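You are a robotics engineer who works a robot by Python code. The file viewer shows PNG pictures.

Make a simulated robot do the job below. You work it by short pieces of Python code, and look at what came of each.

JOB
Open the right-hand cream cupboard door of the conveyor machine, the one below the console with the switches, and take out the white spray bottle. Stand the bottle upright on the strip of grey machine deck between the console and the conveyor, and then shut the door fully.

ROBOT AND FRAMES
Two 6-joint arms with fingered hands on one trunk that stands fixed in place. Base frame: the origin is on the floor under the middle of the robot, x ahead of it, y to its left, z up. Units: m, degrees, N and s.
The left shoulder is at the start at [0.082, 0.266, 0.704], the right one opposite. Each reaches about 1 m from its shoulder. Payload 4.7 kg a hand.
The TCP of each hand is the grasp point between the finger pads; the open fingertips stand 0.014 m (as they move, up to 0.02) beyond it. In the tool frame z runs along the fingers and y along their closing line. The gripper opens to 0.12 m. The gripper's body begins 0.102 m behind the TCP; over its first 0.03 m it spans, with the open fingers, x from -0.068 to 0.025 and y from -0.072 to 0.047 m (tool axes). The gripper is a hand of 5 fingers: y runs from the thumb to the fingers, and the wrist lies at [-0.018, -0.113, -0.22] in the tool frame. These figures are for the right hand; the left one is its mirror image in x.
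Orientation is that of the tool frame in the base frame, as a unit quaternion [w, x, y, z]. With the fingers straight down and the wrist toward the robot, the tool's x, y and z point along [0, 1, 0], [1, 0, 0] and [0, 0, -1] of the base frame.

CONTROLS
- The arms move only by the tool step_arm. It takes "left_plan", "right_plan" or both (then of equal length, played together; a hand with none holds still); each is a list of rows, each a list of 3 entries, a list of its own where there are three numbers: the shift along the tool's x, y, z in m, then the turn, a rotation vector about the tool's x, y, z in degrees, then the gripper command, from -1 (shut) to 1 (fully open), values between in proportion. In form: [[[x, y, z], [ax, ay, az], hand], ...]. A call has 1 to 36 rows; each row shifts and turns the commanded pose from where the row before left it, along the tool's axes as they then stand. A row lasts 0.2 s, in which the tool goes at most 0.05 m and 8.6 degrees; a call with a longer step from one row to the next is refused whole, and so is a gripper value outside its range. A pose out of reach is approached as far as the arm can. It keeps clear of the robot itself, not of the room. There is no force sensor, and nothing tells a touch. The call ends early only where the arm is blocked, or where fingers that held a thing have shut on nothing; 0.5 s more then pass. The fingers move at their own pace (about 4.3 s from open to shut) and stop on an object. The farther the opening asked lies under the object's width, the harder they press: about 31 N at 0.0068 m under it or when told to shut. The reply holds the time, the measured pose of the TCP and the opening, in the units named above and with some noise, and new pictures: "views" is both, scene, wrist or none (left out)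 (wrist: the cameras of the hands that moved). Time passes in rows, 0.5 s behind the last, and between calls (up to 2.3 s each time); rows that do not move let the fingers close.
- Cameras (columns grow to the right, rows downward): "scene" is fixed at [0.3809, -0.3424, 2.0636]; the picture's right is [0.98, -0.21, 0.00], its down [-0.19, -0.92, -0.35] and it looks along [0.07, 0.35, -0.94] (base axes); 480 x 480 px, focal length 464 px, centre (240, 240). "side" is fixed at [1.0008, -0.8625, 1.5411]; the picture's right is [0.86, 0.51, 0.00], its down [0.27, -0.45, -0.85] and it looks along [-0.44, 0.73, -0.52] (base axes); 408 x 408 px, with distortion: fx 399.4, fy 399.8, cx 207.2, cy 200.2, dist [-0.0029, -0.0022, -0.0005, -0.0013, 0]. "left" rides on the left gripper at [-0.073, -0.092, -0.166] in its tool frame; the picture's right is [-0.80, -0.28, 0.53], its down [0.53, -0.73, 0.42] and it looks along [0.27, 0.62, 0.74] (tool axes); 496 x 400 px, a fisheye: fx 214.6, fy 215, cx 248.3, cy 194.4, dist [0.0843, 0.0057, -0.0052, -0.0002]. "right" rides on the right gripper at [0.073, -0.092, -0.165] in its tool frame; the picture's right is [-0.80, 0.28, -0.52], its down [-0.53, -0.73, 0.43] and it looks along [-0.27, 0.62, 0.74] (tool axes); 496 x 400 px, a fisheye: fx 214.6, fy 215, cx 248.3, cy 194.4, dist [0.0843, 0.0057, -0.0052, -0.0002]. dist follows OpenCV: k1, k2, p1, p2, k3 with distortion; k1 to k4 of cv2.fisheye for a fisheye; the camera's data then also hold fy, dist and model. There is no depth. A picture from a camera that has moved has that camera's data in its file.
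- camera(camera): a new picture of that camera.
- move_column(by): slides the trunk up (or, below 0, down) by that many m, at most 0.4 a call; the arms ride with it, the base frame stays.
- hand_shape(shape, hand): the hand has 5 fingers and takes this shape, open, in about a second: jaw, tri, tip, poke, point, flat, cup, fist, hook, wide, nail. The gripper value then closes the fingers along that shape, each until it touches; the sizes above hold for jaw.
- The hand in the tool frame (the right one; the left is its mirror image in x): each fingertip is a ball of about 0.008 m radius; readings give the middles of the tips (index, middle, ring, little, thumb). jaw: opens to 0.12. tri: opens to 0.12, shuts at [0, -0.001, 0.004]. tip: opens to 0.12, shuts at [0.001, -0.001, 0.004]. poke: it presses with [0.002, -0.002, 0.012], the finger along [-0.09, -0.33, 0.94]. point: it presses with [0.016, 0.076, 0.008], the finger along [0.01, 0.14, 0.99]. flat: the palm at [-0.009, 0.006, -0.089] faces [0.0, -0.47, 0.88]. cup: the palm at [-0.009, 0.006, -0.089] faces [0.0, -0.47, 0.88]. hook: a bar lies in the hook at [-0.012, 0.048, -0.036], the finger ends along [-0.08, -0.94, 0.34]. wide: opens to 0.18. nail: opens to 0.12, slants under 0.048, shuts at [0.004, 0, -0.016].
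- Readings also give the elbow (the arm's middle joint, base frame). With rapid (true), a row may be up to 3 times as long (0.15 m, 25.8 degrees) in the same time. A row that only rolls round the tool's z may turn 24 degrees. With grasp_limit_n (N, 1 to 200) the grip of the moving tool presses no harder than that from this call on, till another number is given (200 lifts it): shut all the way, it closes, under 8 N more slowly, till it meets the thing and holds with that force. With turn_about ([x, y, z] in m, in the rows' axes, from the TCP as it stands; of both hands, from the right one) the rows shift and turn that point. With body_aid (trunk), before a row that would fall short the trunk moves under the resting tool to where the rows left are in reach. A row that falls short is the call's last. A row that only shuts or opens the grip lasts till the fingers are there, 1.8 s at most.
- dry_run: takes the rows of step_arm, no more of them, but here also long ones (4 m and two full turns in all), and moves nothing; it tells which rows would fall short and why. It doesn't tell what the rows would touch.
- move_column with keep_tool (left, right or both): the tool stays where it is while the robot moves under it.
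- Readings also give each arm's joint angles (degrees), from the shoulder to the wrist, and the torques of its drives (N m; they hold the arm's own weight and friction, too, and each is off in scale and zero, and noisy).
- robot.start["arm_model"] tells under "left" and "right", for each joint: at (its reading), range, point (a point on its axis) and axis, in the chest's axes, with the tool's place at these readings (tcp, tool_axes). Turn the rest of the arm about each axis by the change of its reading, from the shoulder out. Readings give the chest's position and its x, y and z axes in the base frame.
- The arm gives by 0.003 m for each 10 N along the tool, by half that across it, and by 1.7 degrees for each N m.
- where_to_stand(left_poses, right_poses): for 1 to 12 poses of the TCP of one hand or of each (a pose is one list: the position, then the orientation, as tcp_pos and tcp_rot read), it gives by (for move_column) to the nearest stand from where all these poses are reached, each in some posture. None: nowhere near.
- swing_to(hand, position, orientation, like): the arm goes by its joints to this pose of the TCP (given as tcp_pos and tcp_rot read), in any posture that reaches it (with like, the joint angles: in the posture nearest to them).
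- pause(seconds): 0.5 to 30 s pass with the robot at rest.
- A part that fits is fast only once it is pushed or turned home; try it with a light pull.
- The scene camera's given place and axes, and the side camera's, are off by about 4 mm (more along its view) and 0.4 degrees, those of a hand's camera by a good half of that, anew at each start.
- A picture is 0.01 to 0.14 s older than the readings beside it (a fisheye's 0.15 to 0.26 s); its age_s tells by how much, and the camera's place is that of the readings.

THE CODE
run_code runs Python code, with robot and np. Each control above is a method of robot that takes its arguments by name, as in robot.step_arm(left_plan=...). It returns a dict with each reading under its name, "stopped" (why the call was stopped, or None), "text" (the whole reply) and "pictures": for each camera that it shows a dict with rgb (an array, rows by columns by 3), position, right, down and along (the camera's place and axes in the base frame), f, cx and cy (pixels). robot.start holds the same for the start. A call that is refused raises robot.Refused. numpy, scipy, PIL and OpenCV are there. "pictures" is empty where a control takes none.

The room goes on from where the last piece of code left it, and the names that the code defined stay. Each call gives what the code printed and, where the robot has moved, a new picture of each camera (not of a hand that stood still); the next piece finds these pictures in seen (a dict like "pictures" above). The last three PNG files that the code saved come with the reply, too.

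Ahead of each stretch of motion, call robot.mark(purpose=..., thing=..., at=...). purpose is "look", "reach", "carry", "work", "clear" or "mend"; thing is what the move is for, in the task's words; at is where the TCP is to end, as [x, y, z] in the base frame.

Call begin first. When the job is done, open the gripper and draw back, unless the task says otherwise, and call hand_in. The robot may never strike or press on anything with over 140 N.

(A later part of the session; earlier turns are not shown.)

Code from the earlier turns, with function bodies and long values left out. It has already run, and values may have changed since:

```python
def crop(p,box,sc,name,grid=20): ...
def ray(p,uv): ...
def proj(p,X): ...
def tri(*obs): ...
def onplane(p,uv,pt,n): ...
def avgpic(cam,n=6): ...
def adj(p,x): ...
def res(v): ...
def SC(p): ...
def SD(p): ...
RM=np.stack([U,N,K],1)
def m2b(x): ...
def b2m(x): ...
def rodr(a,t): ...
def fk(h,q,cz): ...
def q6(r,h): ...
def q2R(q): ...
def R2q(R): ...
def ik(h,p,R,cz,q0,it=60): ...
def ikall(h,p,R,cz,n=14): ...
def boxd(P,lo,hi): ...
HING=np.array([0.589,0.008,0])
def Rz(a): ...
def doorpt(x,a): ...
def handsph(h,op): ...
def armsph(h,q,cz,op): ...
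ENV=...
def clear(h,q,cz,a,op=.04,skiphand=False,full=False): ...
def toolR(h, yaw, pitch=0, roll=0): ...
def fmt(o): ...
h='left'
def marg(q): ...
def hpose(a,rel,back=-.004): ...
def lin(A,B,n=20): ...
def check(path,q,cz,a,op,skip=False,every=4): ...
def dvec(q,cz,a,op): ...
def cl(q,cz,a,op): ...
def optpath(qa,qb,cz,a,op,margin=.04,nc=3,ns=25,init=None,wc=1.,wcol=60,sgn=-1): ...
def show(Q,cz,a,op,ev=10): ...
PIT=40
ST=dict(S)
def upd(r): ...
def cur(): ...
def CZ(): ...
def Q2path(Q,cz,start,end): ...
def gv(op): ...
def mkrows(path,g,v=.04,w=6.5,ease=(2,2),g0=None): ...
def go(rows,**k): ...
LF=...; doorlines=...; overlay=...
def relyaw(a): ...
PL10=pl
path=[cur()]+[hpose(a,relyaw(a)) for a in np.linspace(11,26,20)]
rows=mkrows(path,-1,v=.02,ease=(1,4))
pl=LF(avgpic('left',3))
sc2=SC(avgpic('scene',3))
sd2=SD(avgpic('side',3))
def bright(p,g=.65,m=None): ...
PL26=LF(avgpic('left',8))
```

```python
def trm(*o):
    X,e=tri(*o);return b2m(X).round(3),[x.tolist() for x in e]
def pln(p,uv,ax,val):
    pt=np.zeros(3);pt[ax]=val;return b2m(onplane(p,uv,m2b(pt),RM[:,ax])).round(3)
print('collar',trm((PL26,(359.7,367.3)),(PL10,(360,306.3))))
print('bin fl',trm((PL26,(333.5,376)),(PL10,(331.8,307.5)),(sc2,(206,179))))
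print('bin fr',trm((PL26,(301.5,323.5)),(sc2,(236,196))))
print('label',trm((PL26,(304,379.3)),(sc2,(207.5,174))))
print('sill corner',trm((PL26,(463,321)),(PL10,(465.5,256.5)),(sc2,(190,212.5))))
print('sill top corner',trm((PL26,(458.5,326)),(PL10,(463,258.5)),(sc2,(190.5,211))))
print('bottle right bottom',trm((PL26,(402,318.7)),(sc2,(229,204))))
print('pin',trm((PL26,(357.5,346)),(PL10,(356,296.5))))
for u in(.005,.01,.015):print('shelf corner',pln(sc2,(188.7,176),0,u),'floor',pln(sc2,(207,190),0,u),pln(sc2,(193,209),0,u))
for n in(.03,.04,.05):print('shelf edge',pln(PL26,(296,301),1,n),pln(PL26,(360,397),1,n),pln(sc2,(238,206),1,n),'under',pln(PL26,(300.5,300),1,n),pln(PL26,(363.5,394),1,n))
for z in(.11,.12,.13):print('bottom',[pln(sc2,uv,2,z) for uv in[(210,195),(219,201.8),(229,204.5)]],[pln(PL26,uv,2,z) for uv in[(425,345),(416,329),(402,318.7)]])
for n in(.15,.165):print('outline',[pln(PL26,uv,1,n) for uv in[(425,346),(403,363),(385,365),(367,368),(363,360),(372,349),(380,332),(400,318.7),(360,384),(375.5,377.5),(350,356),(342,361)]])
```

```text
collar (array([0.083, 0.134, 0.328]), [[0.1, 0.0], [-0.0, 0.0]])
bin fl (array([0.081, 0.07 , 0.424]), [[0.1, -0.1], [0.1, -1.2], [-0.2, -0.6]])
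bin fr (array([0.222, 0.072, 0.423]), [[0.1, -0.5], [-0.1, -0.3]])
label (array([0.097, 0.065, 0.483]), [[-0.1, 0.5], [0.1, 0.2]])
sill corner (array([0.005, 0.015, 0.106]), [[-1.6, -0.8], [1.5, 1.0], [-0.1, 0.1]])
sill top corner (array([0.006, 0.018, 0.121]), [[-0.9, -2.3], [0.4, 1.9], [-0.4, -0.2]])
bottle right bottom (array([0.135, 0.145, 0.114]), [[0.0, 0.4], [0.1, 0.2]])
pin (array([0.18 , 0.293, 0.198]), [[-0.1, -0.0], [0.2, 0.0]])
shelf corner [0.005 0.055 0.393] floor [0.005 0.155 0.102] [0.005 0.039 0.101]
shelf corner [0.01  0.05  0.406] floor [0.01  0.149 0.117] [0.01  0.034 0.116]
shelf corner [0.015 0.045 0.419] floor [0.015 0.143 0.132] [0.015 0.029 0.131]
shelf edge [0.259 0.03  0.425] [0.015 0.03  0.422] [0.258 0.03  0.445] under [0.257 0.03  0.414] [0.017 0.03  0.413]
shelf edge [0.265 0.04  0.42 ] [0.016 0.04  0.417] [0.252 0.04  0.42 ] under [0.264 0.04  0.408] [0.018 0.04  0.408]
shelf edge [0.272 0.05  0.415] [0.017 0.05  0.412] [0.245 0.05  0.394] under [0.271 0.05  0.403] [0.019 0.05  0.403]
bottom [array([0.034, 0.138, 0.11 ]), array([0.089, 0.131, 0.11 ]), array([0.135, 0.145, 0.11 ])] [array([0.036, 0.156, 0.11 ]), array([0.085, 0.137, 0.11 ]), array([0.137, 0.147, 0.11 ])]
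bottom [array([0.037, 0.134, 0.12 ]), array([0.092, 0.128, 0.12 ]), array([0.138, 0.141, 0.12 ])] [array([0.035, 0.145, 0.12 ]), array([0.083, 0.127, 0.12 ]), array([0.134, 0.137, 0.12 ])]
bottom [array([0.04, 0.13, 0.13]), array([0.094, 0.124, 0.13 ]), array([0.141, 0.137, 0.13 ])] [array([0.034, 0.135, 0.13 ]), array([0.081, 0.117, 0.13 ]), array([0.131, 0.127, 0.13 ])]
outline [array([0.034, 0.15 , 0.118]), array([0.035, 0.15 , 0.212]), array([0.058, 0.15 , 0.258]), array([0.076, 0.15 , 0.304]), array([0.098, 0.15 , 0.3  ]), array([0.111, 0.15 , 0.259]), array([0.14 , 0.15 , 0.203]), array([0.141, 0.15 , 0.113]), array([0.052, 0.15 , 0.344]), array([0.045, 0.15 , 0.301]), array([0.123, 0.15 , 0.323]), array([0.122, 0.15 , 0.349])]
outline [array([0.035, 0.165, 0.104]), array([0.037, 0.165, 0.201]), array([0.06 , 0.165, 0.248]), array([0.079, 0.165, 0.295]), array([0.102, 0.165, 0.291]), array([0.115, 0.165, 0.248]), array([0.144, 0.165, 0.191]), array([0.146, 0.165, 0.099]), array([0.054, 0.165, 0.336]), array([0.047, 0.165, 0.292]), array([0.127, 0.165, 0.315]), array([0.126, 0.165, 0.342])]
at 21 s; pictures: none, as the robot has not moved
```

```python
for nm_,o in [('door top',((sc2,(138,217.3)),(sd2,(186.3,194.5))))]:print(nm_,trm(*o))
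X=pln(PL26,(325,245.5),2,.5);print(X,np.degrees(np.arctan2(HING[1]-X[1],HING[0]-X[0]))-np.degrees(np.arctan2(.008,.5285)),np.linalg.norm((X-HING)[:2]))
DA=27.7
ENV['part']=([-.01,.018,.1],[.011,.85,.77]);ENV['shelf']=([0,.04,.406],[.6,.6,.42]);ENV['floor']=([0,.018,.1],[.6,.85,.12]);ENV['bin']=([.08,.06,.42],[.225,.3,.56])
BN=np.array([.087,.148,.278])
for cz_ in(.8,.87,.94,1.0):
  for pitch in(5,15,22):
    for yaw in(15,25,35):
      for q in ikall(h,m2b(BN),toolR(h,yaw,pitch,180),cz_,8):
        if q[4]<0:
            q2,ok=ik(h,m2b([.10,-.03,.29]),toolR(h,yaw-15,pitch,180),cz_,q)
            print(cz_,pitch,yaw,q.round(),cl(q,cz_,DA,.07),'| out',ok,q2.round(),cl(q2,cz_,DA,.04))
```

```text
door top (array([ 0.072, -0.273,  0.693]), [[0.2, -0.3], [-0.2, 0.0]])
[ 0.121 -0.25   0.5  ] 27.999929135013268 0.5344043412997316
0.8 5 15 [-15.  23.  92. -89. -21.  28.] 0.022 part/hand | out True [ -34.   13.  108. -155.  -11.   83.] 0.012 door/wr
0.8 5 35 [ -9.  15.  91. -77. -41.  10.] 0.024 door/fore | out True [ -30.    1.  109. -102.  -20.   21.] -0.046 door/wr
0.8 15 15 [-16.  26.  98. -50. -21.  -1.] 0.021 part/hand | out True [-34.  16. 115. -35.  -5. -29.] 0.020 door/wr
0.8 15 25 [-13.  22.  98. -53. -32.  -2.] 0.026 part/hand | out True [-33.   9. 116. -51. -13. -18.] -0.016 door/wr
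0.8 15 35 [ -9.  18.  97. -57. -42.  -1.] 0.029 shelf/hand | out True [-31.   3. 116. -61. -21. -13.] -0.049 door/wr
0.8 22 15 [-15.  29. 101. -29. -25. -14.] 0.016 leftcab/hand | out True [-34.  18. 118.  -3. -13. -54.] 0.016 door/wr
0.8 22 25 [-13.  24. 102. -37. -35. -10.] 0.016 shelf/hand | out True [-33.  11. 120. -25. -20. -37.] -0.020 door/wr
0.8 22 35 [ -9.  20. 101. -44. -45.  -6.] 0.016 shelf/hand | out True [-30.   5. 120. -40. -27. -27.] -0.053 door/wr
0.87 5 15 [ -11.   20.   77. -120.  -24.   58.] 0.022 part/hand | out False [ -30.   11.   94. -164.  -21.   95.] 0.011 door/wr
0.87 5 25 [  -9.   16.   77. -102.  -31.   39.] 0.026 part/hand | out True [ -29.    6.   95. -145.  -21.   68.] -0.023 door/wr
0.87 5 35 [ -6.  13.  75. -94. -40.  29.] 0.018 door/fore | out True [ -27.    1.   95. -126.  -26.   46.] -0.040 door/wr
0.87 15 15 [-13.  22.  84. -84. -16.  31.] 0.021 part/hand | out False [ -31.   13.  101. -164.   -7.   98.] 0.012 door/wr
0.87 15 25 [-10.  18.  85. -74. -27.  19.] 0.026 part/hand | out True [ -30.    7.  102. -107.  -10.   38.] -0.021 door/wr
0.87 15 35 [ -7.  15.  83. -72. -37.  16.] 0.029 shelf/hand | out True [-28.   2. 102. -92. -19.  20.] -0.052 door/wr
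0.87 22 15 [-13.  24.  88. -51. -16.   4.] 0.016 leftcab/hand | out True [-32.  15. 105.   3.  -2. -63.] 0.015 door/wr
0.87 22 25 [-11.  21.  89. -53. -27.   5.] 0.016 shelf/hand | out True [-30.   9. 107. -51. -10. -12.] -0.014 door/wr
0.87 22 35 [ -8.  17.  88. -56. -38.   7.] 0.016 shelf/hand | out True [-29.   4. 107. -62. -19.  -5.] -0.048 door/wr
0.94 5 15 [  -5.   17.   57. -140.  -33.   79.] 0.022 part/hand | out False [ -25.   10.   77. -164.  -33.   97.] 0.011 door/wr
0.94 5 25 [  -3.   14.   57. -123.  -37.   61.] 0.026 part/hand | out True [ -24.    6.   78. -155.  -32.   79.] -0.024 door/wr
0.94 5 35 [   0.   12.   55. -110.  -44.   50.] 0.005 door/fore | out True [ -22.    2.   78. -139.  -35.   62.] -0.037 door/wr
0.94 15 15 [  -8.   19.   67. -124.  -20.   70.] 0.021 part/hand | out False [ -27.   11.   86. -164.  -18.  106.] 0.011 door/wr
0.94 15 25 [  -6.   16.   67. -102.  -27.   48.] 0.026 part/hand | out True [ -26.    7.   87. -143.  -18.   74.] -0.026 door/wr
0.94 15 35 [ -3.  14.  66. -91. -36.  38.] 0.020 door/fore | out True [ -24.    3.   87. -120.  -23.   50.] -0.051 door/wr
0.94 22 15 [  -9.   21.   72. -101.  -13.   52.] 0.016 leftcab/hand | out False [ -28.   13.   91. -164.   -9.  119.] 0.012 door/wr
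0.94 22 25 [ -7.  18.  73. -81. -22.  32.] 0.016 shelf/hand | out True [ -27.    8.   92. -119.  -10.   55.] -0.021 door/wr
1.0 5 15 [   6.   16.   27. -152.  -50.   93.] 0.005 door/el | out False [ -18.    9.   58. -164.  -45.   98.] 0.011 door/wr
1.0 5 25 [   8.   13.   27. -138.  -50.   81.] -0.017 door/el | out True [ -17.    6.   60. -159.  -43.   85.] -0.024 door/wr
1.0 5 35 [  13.   11.   21. -126.  -55.   74.] -0.059 door/el | out True [ -15.    2.   60. -145.  -45.   72.] -0.036 door/wr
1.0 15 15 [  -1.   18.   47. -145.  -30.   91.] 0.021 part/hand | out False [ -21.   10.   69. -164.  -29.  107.] 0.011 door/wr
1.0 15 25 [   1.   15.   47. -125.  -33.   72.] 0.026 part/hand | out True [ -21.    6.   71. -155.  -27.   86.] -0.027 door/wr
1.0 15 35 [   4.   13.   45. -110.  -40.   60.] 0.003 door/fore | out True [ -19.    3.   71. -135.  -31.   67.] -0.048 door/wr
1.0 22 15 [  -4.   19.   55. -138.  -20.   89.] 0.016 leftcab/hand | out False [ -23.   11.   76. -164.  -19.  116.] 0.012 door/wr
1.0 22 25 [  -2.   16.   55. -111.  -25.   63.] 0.016 shelf/hand | out True [ -22.    8.   77. -148.  -17.   85.] -0.026 door/wr
1.0 22 35 [  1.  14.  54. -96. -33.  51.] 0.016 shelf/hand | out True [ -21.    4.   77. -122.  -22.   59.] -0.055 door/wr
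at 21 s; pictures: none, as the robot has not moved
```

```python
DA=28.0;BP=18
qG,ok=ik(h,m2b(BN),toolR(h,25,BP,180),.8,[-13,22,98,-53,-32,-2]);print(qG,cl(qG,.8,DA,.07))
for cz_ in(.76,.8):
 for pos in([.10,-.07,.29],[.11,-.04,.29],[.08,-.10,.29]):
  for yaw in(-25,-15,-5):
    q,ok=ik(h,m2b(pos),toolR(h,yaw,25,180),cz_,[-35,20,115,40,-20,-80])
    print(cz_,pos,yaw,ok,q.round(),cl(q,cz_,DA,.06),'|',cl(q,1.1,DA,.06),'|',cl(q,.95,DA,.06))
for cz_ in(1.1,1.15,1.2):
 for u in(.27,.33):
  for yaw in(-25,-10,5):
    for q in ikall(h,m2b([u,.208,.935]),toolR(h,yaw,BP,180),cz_,10):
      if q[4]<0:print(cz_,u,yaw,q.round(),cl(q,cz_,DA,.07))
```

```text
[-12.73683434  22.6415353   99.94170138 -45.740556   -33.33304263
  -5.73384361] 0.023 shelf/hand
0.76 [0.1, -0.07, 0.29] -25 True [ -39.   36.  122.   84.  -15. -130.] 0.066 door/hand | 0.066 door/hand | 0.066 door/hand
0.76 [0.1, -0.07, 0.29] -15 True [-40.  29. 126.  43. -14. -92.] 0.058 door/hand | 0.058 door/hand | 0.058 door/hand
0.76 [0.1, -0.07, 0.29] -5 True [-39.  21. 128.  13. -19. -67.] 0.031 door/hand | 0.035 door/hand | 0.031 door/hand
0.76 [0.11, -0.04, 0.29] -25 True [ -36.   38.  120.   81.  -15. -125.] 0.059 leftcab/hand | 0.054 top/hand | 0.059 leftcab/hand
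0.76 [0.11, -0.04, 0.29] -15 True [-36.  31. 124.  39. -15. -86.] 0.062 door/wr | 0.047 top/hand | 0.062 door/wr
0.76 [0.11, -0.04, 0.29] -5 True [-35.  24. 126.  10. -20. -61.] 0.026 door/wr | 0.035 door/wr | 0.026 door/wr
0.76 [0.08, -0.1, 0.29] -25 True [ -44.   35.  124.   94.  -14. -142.] 0.049 door/hand | 0.049 door/hand | 0.049 door/hand
0.76 [0.08, -0.1, 0.29] -15 True [ -45.   27.  127.   53.  -12. -104.] 0.041 door/hand | 0.041 door/hand | 0.041 door/hand
0.76 [0.08, -0.1, 0.29] -5 True [-44.  19. 130.  18. -15. -73.] 0.026 door/hand | 0.027 door/hand | 0.026 door/hand
0.8 [0.1, -0.07, 0.29] -25 True [ -38.   32.  116.   97.  -18. -147.] 0.066 door/hand | 0.066 door/hand | 0.066 door/hand
0.8 [0.1, -0.07, 0.29] -15 True [ -38.   25.  119.   64.  -13. -117.] 0.058 door/hand | 0.058 door/hand | 0.058 door/hand
0.8 [0.1, -0.07, 0.29] -5 True [-38.  18. 121.  23. -13. -79.] 0.031 door/wr | 0.031 door/wr | 0.031 door/wr
0.8 [0.11, -0.04, 0.29] -25 True [ -34.   33.  114.   95.  -18. -143.] 0.059 leftcab/hand | 0.059 leftcab/hand | 0.054 shelf/hand
0.8 [0.11, -0.04, 0.29] -15 True [ -35.   27.  117.   59.  -13. -109.] 0.064 door/wr | 0.062 top/hand | 0.060 shelf/hand
0.8 [0.11, -0.04, 0.29] -5 True [-34.  21. 120.  18. -15. -72.] 0.025 door/wr | 0.025 door/wr | 0.025 door/wr
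0.8 [0.08, -0.1, 0.29] -25 True [ -42.   31.  117.  106.  -18. -158.] 0.049 door/hand | 0.049 door/hand | 0.049 door/hand
0.8 [0.08, -0.1, 0.29] -15 True [ -43.   24.  120.   78.  -12. -132.] 0.041 door/hand | 0.041 door/hand | 0.041 door/hand
0.8 [0.08, -0.1, 0.29] -5 True [-43.  17. 123.  33. -10. -91.] 0.026 door/hand | 0.026 door/hand | 0.026 door/hand
1.1 0.27 -25 [  9.  66. 114.  58. -32. -66.] 0.029 clamp/hand
1.1 0.27 -10 [ 13.  57. 121.  29. -50. -44.] 0.040 clamp/hand
1.1 0.27 5 [ 19.  45. 124.  11. -70. -40.] 0.024 deck/el
1.1 0.33 -25 [ 18.  54. 112.  52. -43. -69.] 0.023 post/hand
1.1 0.33 -10 [ 21.  46. 118.  26. -58. -52.] 0.019 deck/el
1.1 0.33 5 [ 25.  34. 120.   5. -72. -48.] 0.014 deck/el
1.15 0.27 -25 [  6.  60. 112.  58. -31. -73.] 0.029 clamp/hand
1.15 0.27 -10 [  9.  52. 119.  26. -46. -48.] 0.040 clamp/hand
1.15 0.27 5 [ 14.  41. 122.   6. -63. -42.] 0.036 post/hand
1.15 0.33 -25 [ 14.  50. 110.  52. -40. -75.] 0.023 post/hand
1.15 0.33 -10 [ 17.  41. 116.  23. -53. -56.] 0.034 post/hand
1.2 0.27 -25 [  4.  54. 109.  60. -29. -82.] 0.029 clamp/hand
1.2 0.27 -10 [  6.  46. 115.  24. -41. -53.] 0.040 clamp/hand
1.2 0.27 5 [ 11.  36. 118.   3. -56. -44.] 0.036 post/hand
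1.2 0.33 -25 [ 12.  45. 107.  53. -37. -82.] 0.023 post/hand
1.2 0.33 -10 [ 13.  37. 112.  22. -47. -60.] 0.034 post/hand
1.2 0.33 5 [ 17.  27. 113.  -1. -58. -50.] 0.041 console/cam
at 21 s; pictures: none, as the robot has not moved
```

```python
p,R=cur();print(doorpt(b2m(p),-DA))
E=(hpose(DA,-54,0.0)[0]+np.array([0,0,.002]),toolR(h,-26,PIT,180))
qE,ok=ik(h,*E,CZ(),q6(ST,h));print(qE,ok,cl(qE,CZ(),DA,.035))
W=(m2b([.10,-.075,.595]),toolR(h,-15,30,180))
qW,ok=ik(h,*W,CZ(),qE);print(qW,ok,cl(qW,CZ(),DA,.06))
Q2=optpath(qE,qW,CZ(),DA,.035,.025,init=[[-60,0,134,70,-50,-140],[-64,30,125,90,-45,-140],[-55,45,120,80,-30,-110]],ns=31)
show(Q2,CZ(),DA,.035,5)
rel=mkrows(lin(cur(),E),gv(.035),v=.0035,ease=(0,0))
rows=rel+mkrows(Q2path(Q2,CZ(),E,W),gv(.035),v=.025,ease=(3,2))
print(len(rel),len(rows),robot.dry_run(left_plan=rows)['text'])
```

```text
[ 0.06239348 -0.02185689  0.573     ]
[ -52.75312981   -1.24934537  130.76213228   59.87672135  -43.88972175
 -132.21199563] True -0.003 handle/hand
[-38.28916277  27.17057417 122.4010661   48.91430996 -17.57408161
 -96.69179995] True 0.056 door/hand
[ 0.146 -0.284  0.572] [ -53.   -1.  131.   60.  -44. -132.] -0.003 handle/hand
[ 0.147 -0.304  0.574] [ -53.   -0.  132.   59.  -50. -135.] 0.002 handle/hand
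[ 0.134 -0.317  0.573] [ -54.    2.  133.   59.  -54. -137.] 0.017 handle/hand
[ 0.113 -0.323  0.57 ] [ -55.    6.  134.   58.  -55. -139.] 0.024 door/hand
[ 0.088 -0.323  0.568] [ -56.   10.  134.   58.  -54. -140.] 0.017 door/hand
[ 0.061 -0.317  0.566] [ -57.   14.  134.   58.  -53. -140.] 0.023 door/hand
[ 0.036 -0.307  0.565] [ -58.   19.  134.   58.  -50. -139.] 0.032 door/hand
[ 0.015 -0.293  0.566] [ -59.   23.  133.   57.  -46. -138.] 0.025 door/hand
[-0.003 -0.276  0.568] [ -59.   27.  133.   57.  -43. -137.] 0.025 door/hand
[-0.016 -0.257  0.57 ] [ -59.   31.  132.   57.  -39. -135.] 0.027 door/hand
[-0.023 -0.237  0.573] [ -59.   34.  131.   56.  -36. -132.] 0.028 door/hand
[-0.025 -0.217  0.576] [ -58.   36.  130.   56.  -33. -130.] 0.025 door/hand
[-0.023 -0.198  0.578] [ -57.   37.  129.   55.  -30. -126.] 0.025 door/hand
[-0.016 -0.179  0.58 ] [ -55.   38.  129.   54.  -28. -123.] 0.026 door/hand
[-0.006 -0.161  0.581] [ -53.   37.  128.   54.  -26. -119.] 0.036 door/hand
[ 0.008 -0.144  0.582] [ -51.   36.  127.   53.  -25. -116.] 0.043 door/hand
[ 0.026 -0.129  0.583] [ -48.   35.  126.   52.  -24. -112.] 0.047 door/hand
[ 0.045 -0.115  0.584] [ -45.   33.  125.   51.  -23. -108.] 0.048 door/hand
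[ 0.065 -0.102  0.586] [ -43.   31.  124.   50.  -22. -104.] 0.050 door/hand
[ 0.084 -0.089  0.59 ] [ -40.   29.  123.   50.  -20. -100.] 0.052 door/hand
[ 0.1   -0.075  0.595] [-38.  27. 122.  49. -18. -97.] 0.056 door/hand
6 28 every row is in reach
left fingertips at the last pose, as now bent (base frame): [[0.364, 0.419, 0.588], [0.359, 0.437, 0.604], [0.367, 0.438, 0.621], [0.369, 0.432, 0.644], [0.356, 0.426, 0.592]]
at 21 s; pictures: scene, side
```

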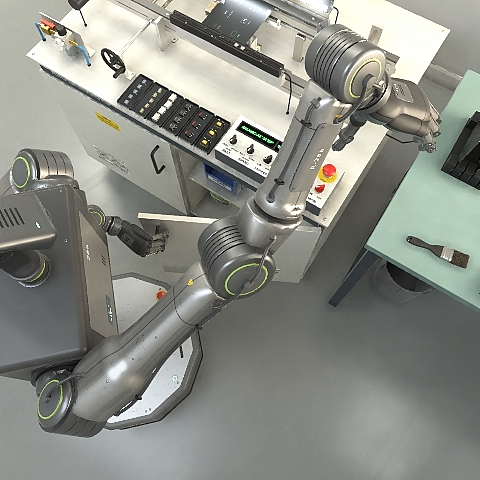

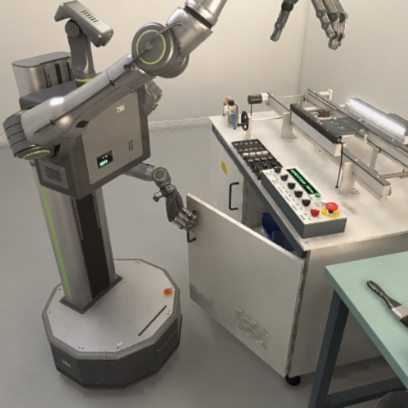

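```python
robot.mark(purpose='clear',thing='handle of the right-hand cupboard door',at=E[0].tolist())
r=go(rel);print(ST['left_fingertips'])
if ST['left_opening']>.03 and not r['stopped']:
    robot.mark(purpose='reach',thing='white spray bottle',at=m2b(BN).tolist())
    r=go(mkrows(Q2path(Q2,CZ(),cur(),W),gv(.035),v=.025,ease=(3,2)))
PLW=LF(avgpic('left',6));overlay(PLW,doorlines(DA),'a.png')
sc3=SC(avgpic('scene',3));overlay(sc3,doorlines(DA),'b.png',4,(60,100,340,340))
```

```text
t 22.8 stopped None tcp(m) [ 0.1444 -0.2849  0.5689] q [ -53.    -1.2  130.3   60.6  -43.5 -133.3] open 0.0354 cz 1.1002 tq [-11.23, -0.12, -1.46, 8.0, 1.32, 0.5, 0.1]
[[-0.0077, 0.0271, 0.0052], [0.0145, 0.0262, 0.0051], [0.0326, 0.026, -0.0003], [0.0496, 0.0292, -0.0137], [-0.0002, -0.0273, 0.0032]]
t 27.7 stopped None tcp(m) [ 0.1029 -0.0735  0.5956] q [-38.2  27.4 122.8  48.7 -17.9 -96.1] open 0.0352 cz 1.1012 tq [-5.01, 7.06, -1.25, 8.19, 0.42, 1.72, 0.1]
at 28 s; pictures: scene, left, side, a.png, b.png
```

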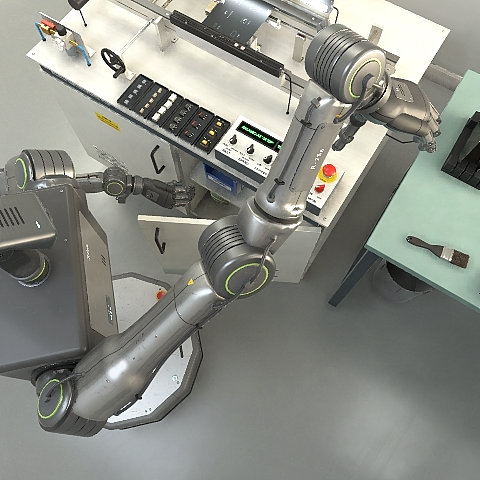

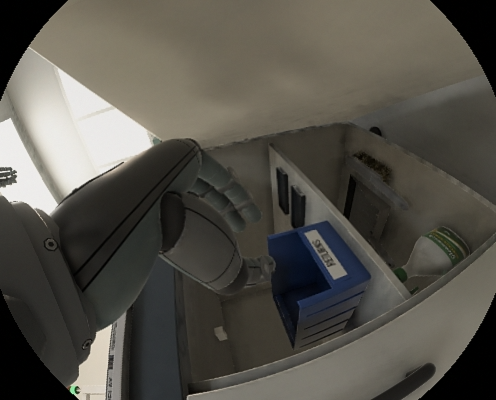

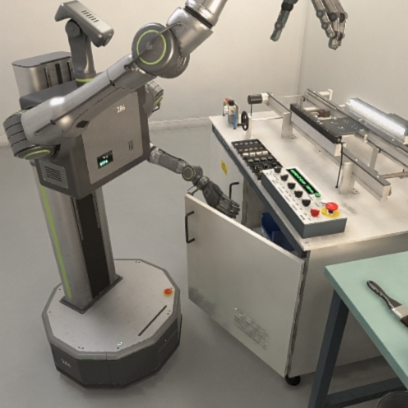

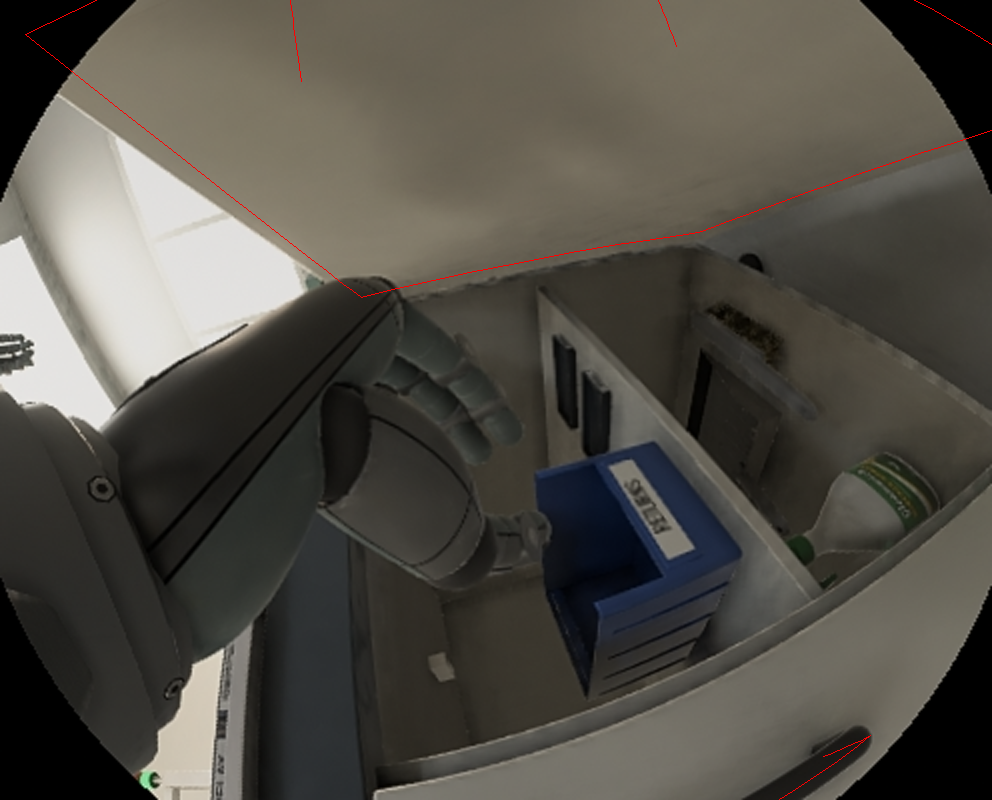

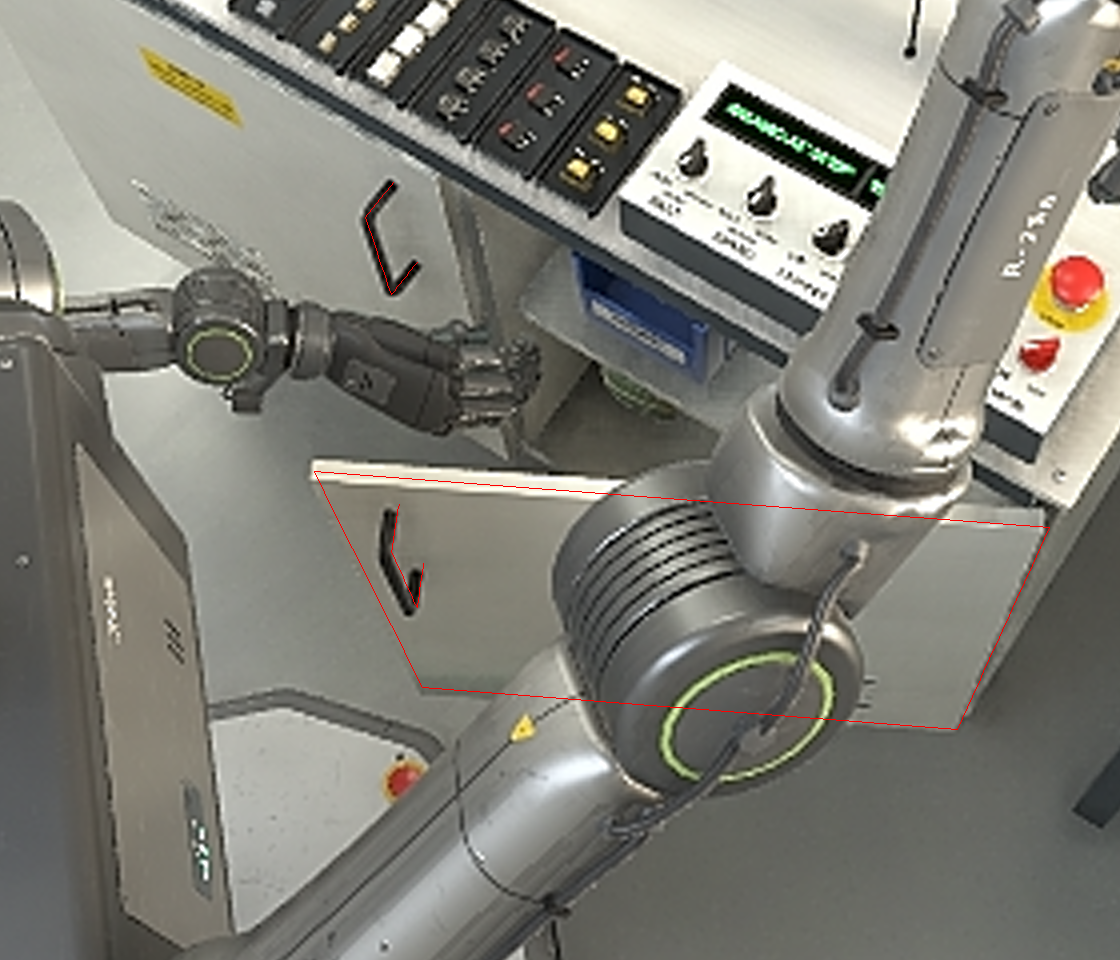

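```python
HING=np.array([.587,-.004,0]);DA=28.3
print([cl(q6(ST,h),c,DA,.04) for c in np.linspace(1.1,.8,7)])
r=upd(robot.move_column(by=-.3))
PLL=LF(avgpic('left',8));crop(bright(PLL),(220,170,440,400),4,'a.png',10)
sc3=SC(avgpic('scene',3));overlay(sc3,doorlines(DA),'b.png',4,(60,100,340,340))
```

```text
['0.056 door/hand', '0.056 door/hand', '0.056 door/hand', '0.056 door/hand', '0.056 door/hand', '0.056 door/hand', '0.056 door/hand']
t 32.1 stopped None tcp(m) [ 0.1035 -0.0728  0.2954] q [-38.1  27.4 122.7  48.7 -17.9 -96.2] open 0.0352 cz 0.8001 tq [-5.0, 8.15, -1.46, 7.7, 0.48, 1.74, 0.08]
at 32 s; pictures: scene, right, left, side, a.png, b.png
```

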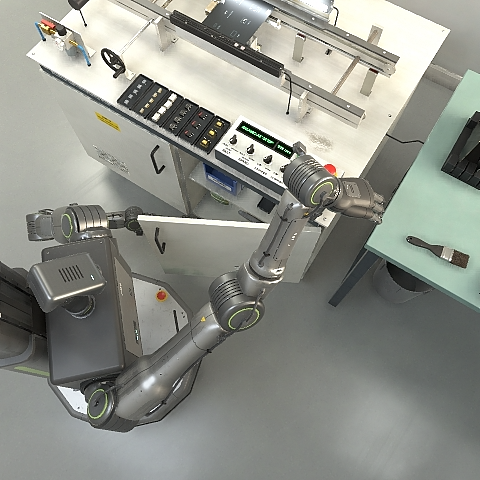

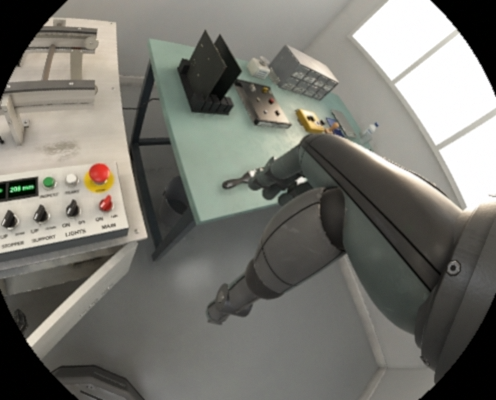

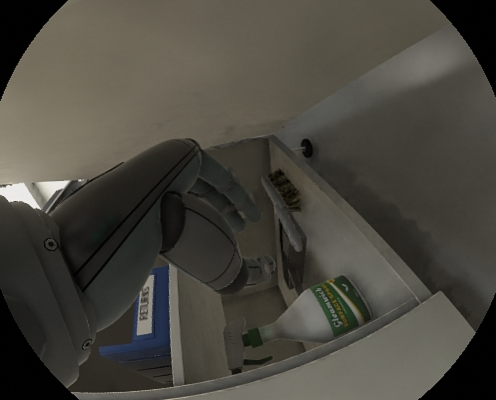

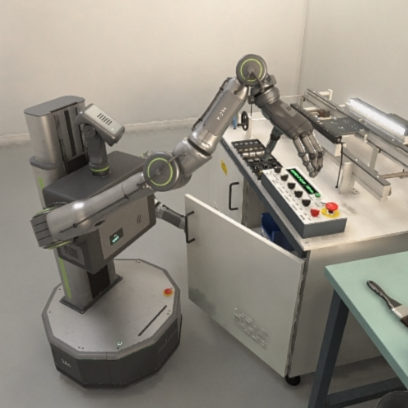

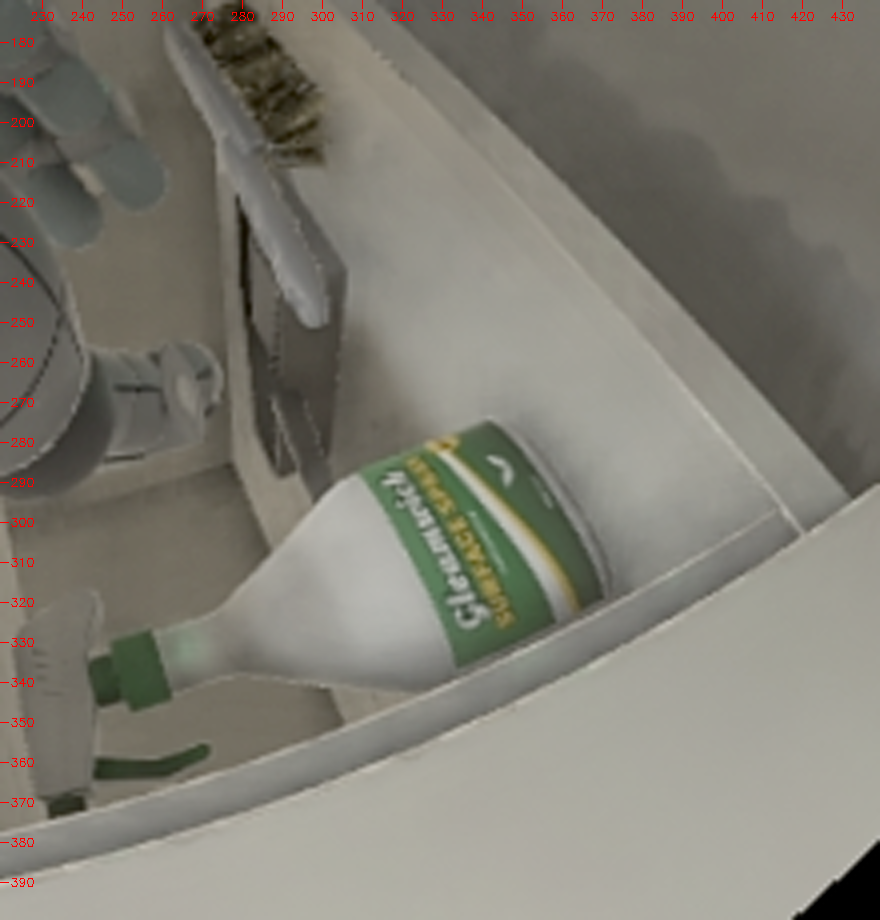

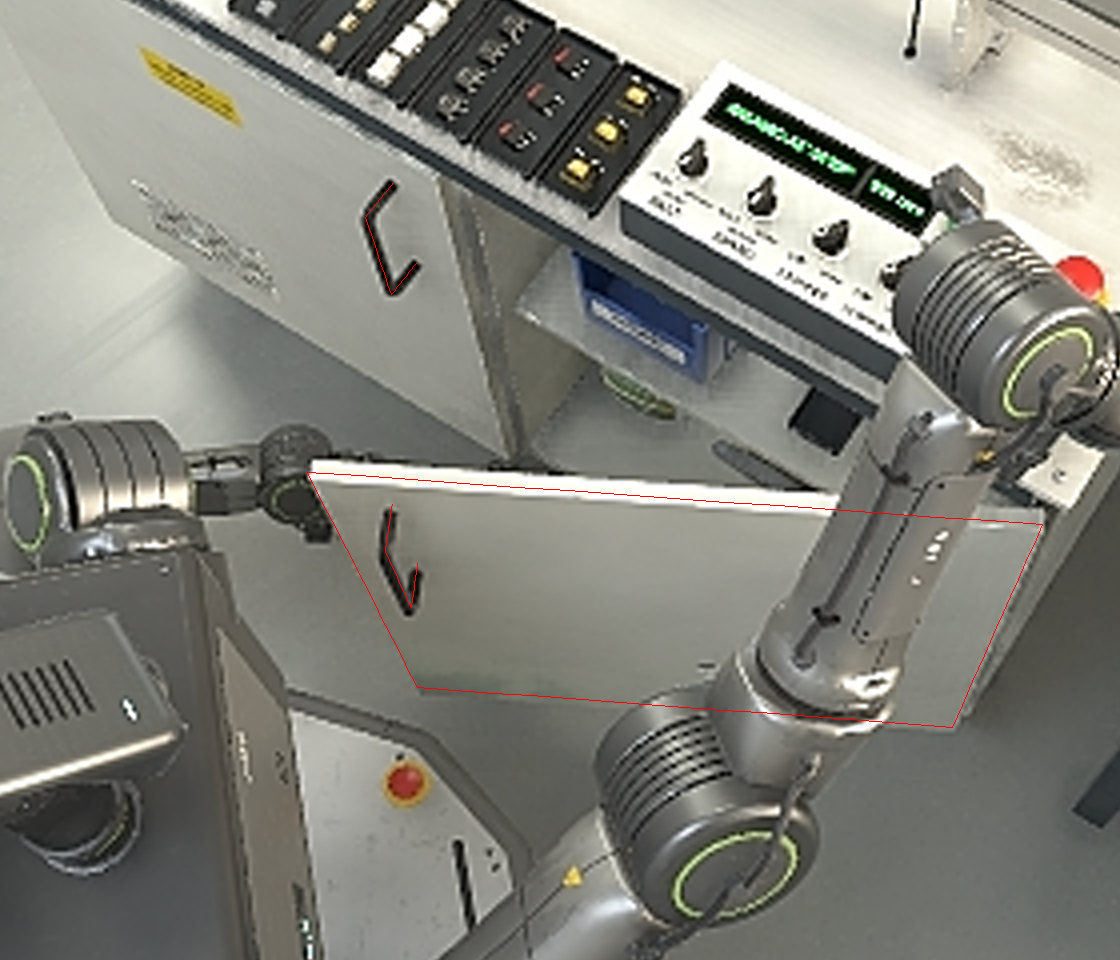

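```python
print('collar',trm((PL26,(359.9,367.3)),(PL10,(360.2,306.3)),(PLL,(254.7,337))))
print('trigger tip',trm((PL26,(375.5,377.5)),(PLL,(271.3,356.3)),(PLW,(417.5,287.3))))
print('head rear',trm((PL26,(349.5,356)),(PLL,(243.5,317))))
for n in(.145,):
    for k,uv in dict(neckR=(265,326.3),neckL=(269,339.8),neckR2=(274,322.3),neckL2=(279,338),shR=(287,308),shL=(298,339.8),sh2R=(305,289),sh2L=(323,342.5),botR=(343,274),colR=(256.7,327),colL=(262.3,344),colRt=(247.5,330),colLt=(252.5,347),top=(223,330),top2=(227,360),noz=(236,373),trig=(260,361.5)).items():print(k,pln(PLL,uv,1,n))
print([pln(PLL,uv,2,.118) for uv in[(345,274),(360,293),(369,310),(372,318)]],'floor edge',pln(PLL,(413.5,296.5),1,.02),pln(PLL,(330,198),1,.02))
print('shelf',pln(PLL,(184,383),1,.04),pln(PLL,(173,383),1,.04),pln(PLL,(177,270),1,.04))
crop(bright(PLL),(210,290,320,390),9,'a.png',10);crop(bright(PLW),(370,210,490,310),8,'b.png',10)
```

```text
collar (array([0.085, 0.143, 0.322]), [[0.1, -0.4], [-0.0, 0.4], [-0.2, 0.1]])
trigger tip (array([0.046, 0.144, 0.306]), [[-0.9, -0.4], [0.2, 0.6], [0.8, 0.1]])
head rear (array([0.122, 0.137, 0.331]), [[-0.1, -0.6], [0.0, 0.8]])
neckR [0.099 0.145 0.301]
neckL [0.075 0.145 0.301]
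neckR2 [0.101 0.145 0.284]
neckL2 [0.072 0.145 0.285]
shR [0.118 0.145 0.254]
shL [0.059 0.145 0.257]
sh2R [0.142 0.145 0.209]
sh2L [0.039 0.145 0.222]
botR [0.142 0.145 0.126]
colR [0.102 0.145 0.314]
colL [0.071 0.145 0.314]
colRt [0.102 0.145 0.33 ]
colLt [0.071 0.145 0.33 ]
top [0.113 0.145 0.371]
top2 [0.062 0.145 0.374]
noz [0.038 0.145 0.365]
trig [0.045 0.145 0.325]
[array([0.144, 0.153, 0.118]), array([0.093, 0.146, 0.118]), array([0.058, 0.154, 0.118]), array([0.045, 0.161, 0.118])] floor edge [0.013 0.02  0.126] [0.229 0.02  0.123]
shelf [0.018 0.04  0.411] [0.02  0.04  0.424] [0.183 0.04  0.411]
at 32 s; pictures: a.png, b.png
```

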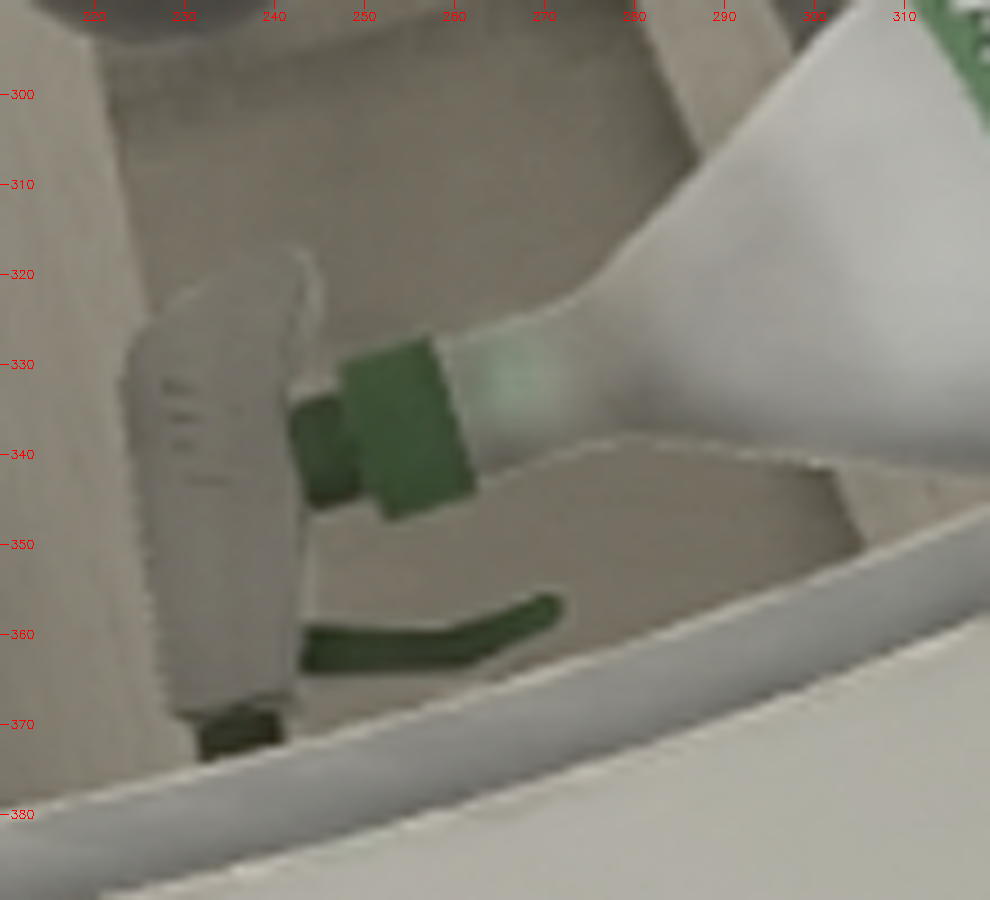

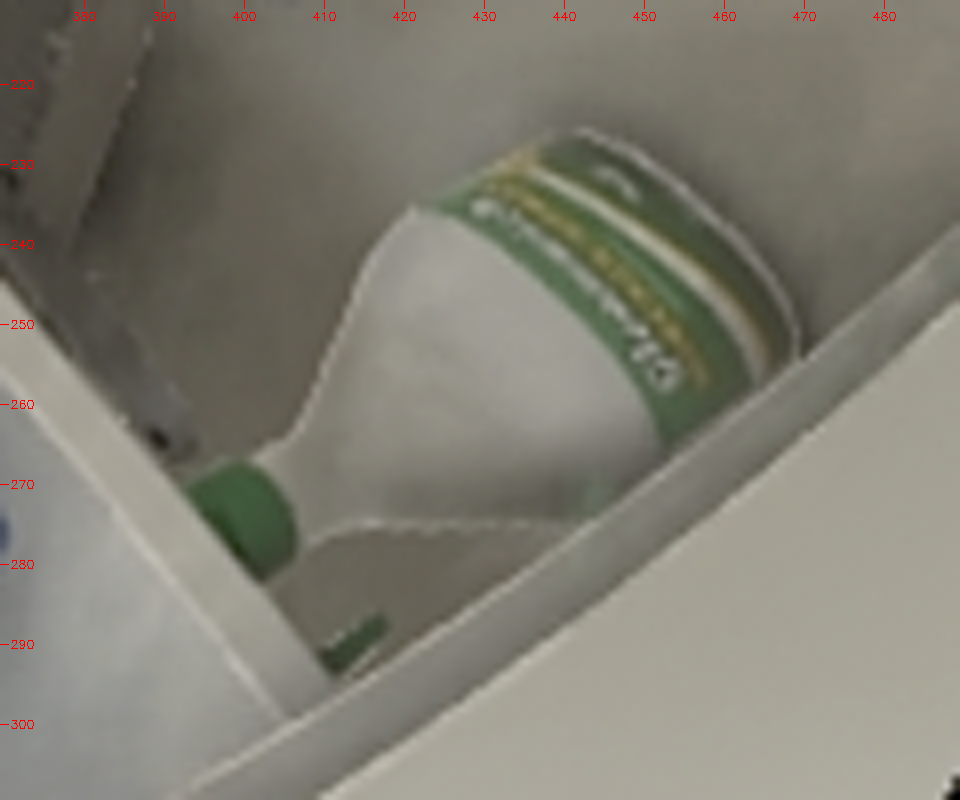

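```python
print(cl(q6(ST,h),CZ(),DA,.125))
if dvec(q6(ST,h),CZ(),DA,.125)[0].min()>.015:
    r=upd(robot.hand_shape(shape='tri',hand='left'));print(ST['left_fingertips'])
ENV['shelf']=([0,.04,.409],[.6,.6,.424]);ENV['floor']=([0,.018,.1],[.6,.85,.126]);ENV['part']=([-.01,.018,.1],[.013,.85,.77])
BN=np.array([.086,.145,.294])
for BP in(10,14,18):
  for yaw in(22,28):
    qG,ok=ik(h,m2b(BN),toolR(h,yaw,BP,180),CZ(),qG);D,ks,nm=dvec(qG,CZ(),DA,.045)
    print(BP,yaw,qG.round(),{k:round(float(d.min()),3) for k,d in zip(ks,D) if d.min()<.05})
```

```text
0.052 door/hand
t 33.0 stopped None tcp(m) [ 0.1034 -0.0727  0.2954] q [-38.1  27.4 122.7  48.8 -17.9 -96.3] open 0.1136 cz 0.8001 tq [-5.8, 7.51, -1.39, 7.98, 0.42, 1.6, 0.12]
[[-0.0099, 0.0669, 0.0038], [0.0106, 0.0671, 0.0046], [0.0303, -0.0088, -0.0634], [0.0429, -0.0098, -0.0665], [-0.0001, -0.069, 0.0028]]
10 22 [-14.  22.  99. -61. -29.   3.] {'leftcab': 0.044, 'part': 0.031, 'shelf': 0.028, 'bin': 0.042}
10 28 [-12.  19.  99. -62. -35.   1.] {'leftcab': 0.048, 'part': 0.035, 'shelf': 0.028, 'bin': 0.042}
14 22 [-14.  23. 101. -51. -30.  -4.] {'leftcab': 0.044, 'part': 0.031, 'shelf': 0.019, 'bin': 0.035}
14 28 [-12.  21. 101. -53. -36.  -4.] {'leftcab': 0.048, 'part': 0.035, 'shelf': 0.019, 'bin': 0.035}
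18 22 [-14.  25. 103. -41. -32.  -9.] {'leftcab': 0.04, 'part': 0.031, 'shelf': 0.011, 'bin': 0.028}
18 28 [-12.  22. 103. -44. -38.  -8.] {'leftcab': 0.048, 'part': 0.035, 'shelf': 0.011, 'bin': 0.028}
at 33 s; pictures: scene, left, side
```

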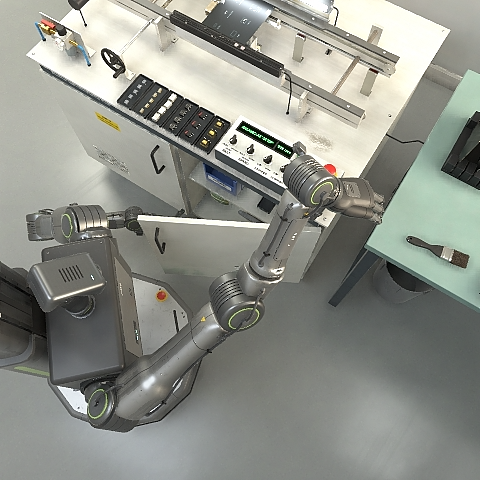

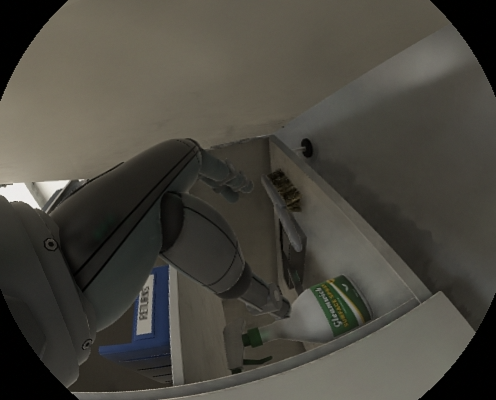

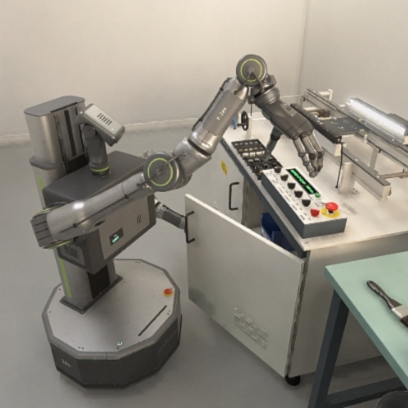

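```python
BP=10;BY=24
RG=toolR(h,BY,BP,180);zh=RM@Rz(BY)@np.array([0,1.,0])
GB=(m2b(BN),RG);PB=(m2b([.097,.085,.294]),toolR(h,15,BP+2,180))
qP,ok=ik(h,*PB,CZ(),qG);print(qP,ok,cl(qP,CZ(),DA,.06))
Q3=optpath(q6(ST,h),qP,CZ(),DA,.08,.035,nc=2,ns=17)
show(Q3,CZ(),DA,.08)
rows=mkrows(Q2path(Q3,CZ(),cur(),PB),gv(.046),v=.016,w=3.5,ease=(2,2))
d=robot.dry_run(left_plan=rows);print(len(rows),d['text'])
if min(dvec(q,CZ(),DA,.08)[0].min() for q in Q3)>.02 and d['text'].startswith('every row'):
    r=go(rows);print(ST['left_fingertips'])
    PLP=LF(avgpic('left',8));crop(bright(PLP),(170,150,420,370),4,'a.png',10)
    def botlines(c=BN):
        u,n,z=c;z=z-.294
        return [[[u,n,.125+z],[u,n,.374+z]],[[u-.0155,n,.314+z],[u+.0155,n,.314+z],[u+.0155,n,.33+z],[u-.0155,n,.33+z],[u-.0155,n,.314+z]]]
    pp=dict(PLP);pp['rgb']=bright(PLP);overlay(pp,botlines(),'b.png',4,(170,150,420,370))
```

```text
[-20.9668642   19.08354209 106.26678214 -56.91685868 -22.00035238
  -4.059326  ] True 0.033 part/hand
[ 0.102 -0.074  0.297] [-38.  27. 123.  49. -18. -96.] 0.056 door/hand
[ 0.103 -0.056  0.296] [-36.  27. 122.  39. -18. -87.] 0.051 door/wr
[ 0.104 -0.038  0.296] [-34.  27. 121.  29. -18. -77.] 0.045 door/wr
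[ 0.106 -0.02   0.295] [-33.  26. 120.  19. -18. -68.] 0.040 door/wr
[ 0.108 -0.003  0.295] [-31.  25. 119.   8. -18. -59.] 0.036 door/wr
[0.11  0.014 0.295] [-29.  23. 117.  -2. -18. -49.] 0.035 door/wr
[0.111 0.03  0.295] [-27.  22. 115. -13. -19. -40.] 0.036 part/hand
[0.111 0.045 0.294] [-25.  21. 113. -24. -19. -31.] 0.035 part/hand
[0.109 0.059 0.294] [-24.  20. 111. -34. -20. -22.] 0.034 part/hand
[0.104 0.073 0.294] [-22.  19. 109. -46. -21. -13.] 0.032 part/hand
[0.097 0.085 0.294] [-21.  19. 106. -57. -22.  -4.] 0.026 part/hand
14 every row is in reach
left fingertips at the last pose, as now bent (base frame): [[0.524, 0.513, 0.284], [0.526, 0.517, 0.304], [0.428, 0.498, 0.337], [0.425, 0.494, 0.353], [0.405, 0.581, 0.294]]
t 38.5 stopped None tcp(m) [0.096  0.0843 0.2946] q [-21.3  19.1 106.8 -56.6 -22.4  -4.5] open 0.0464 cz 0.8001 tq [2.07, 7.04, -1.43, 8.07, -0.55, 0.31, 0.17]
[[-0.0106, 0.0309, 0.0052], [0.0102, 0.0328, 0.0039], [0.0304, -0.0083, -0.0655], [0.043, -0.0083, -0.073], [0.0001, -0.0325, 0.0027]]
at 38 s; pictures: scene, left, side, a.png, b.png
```

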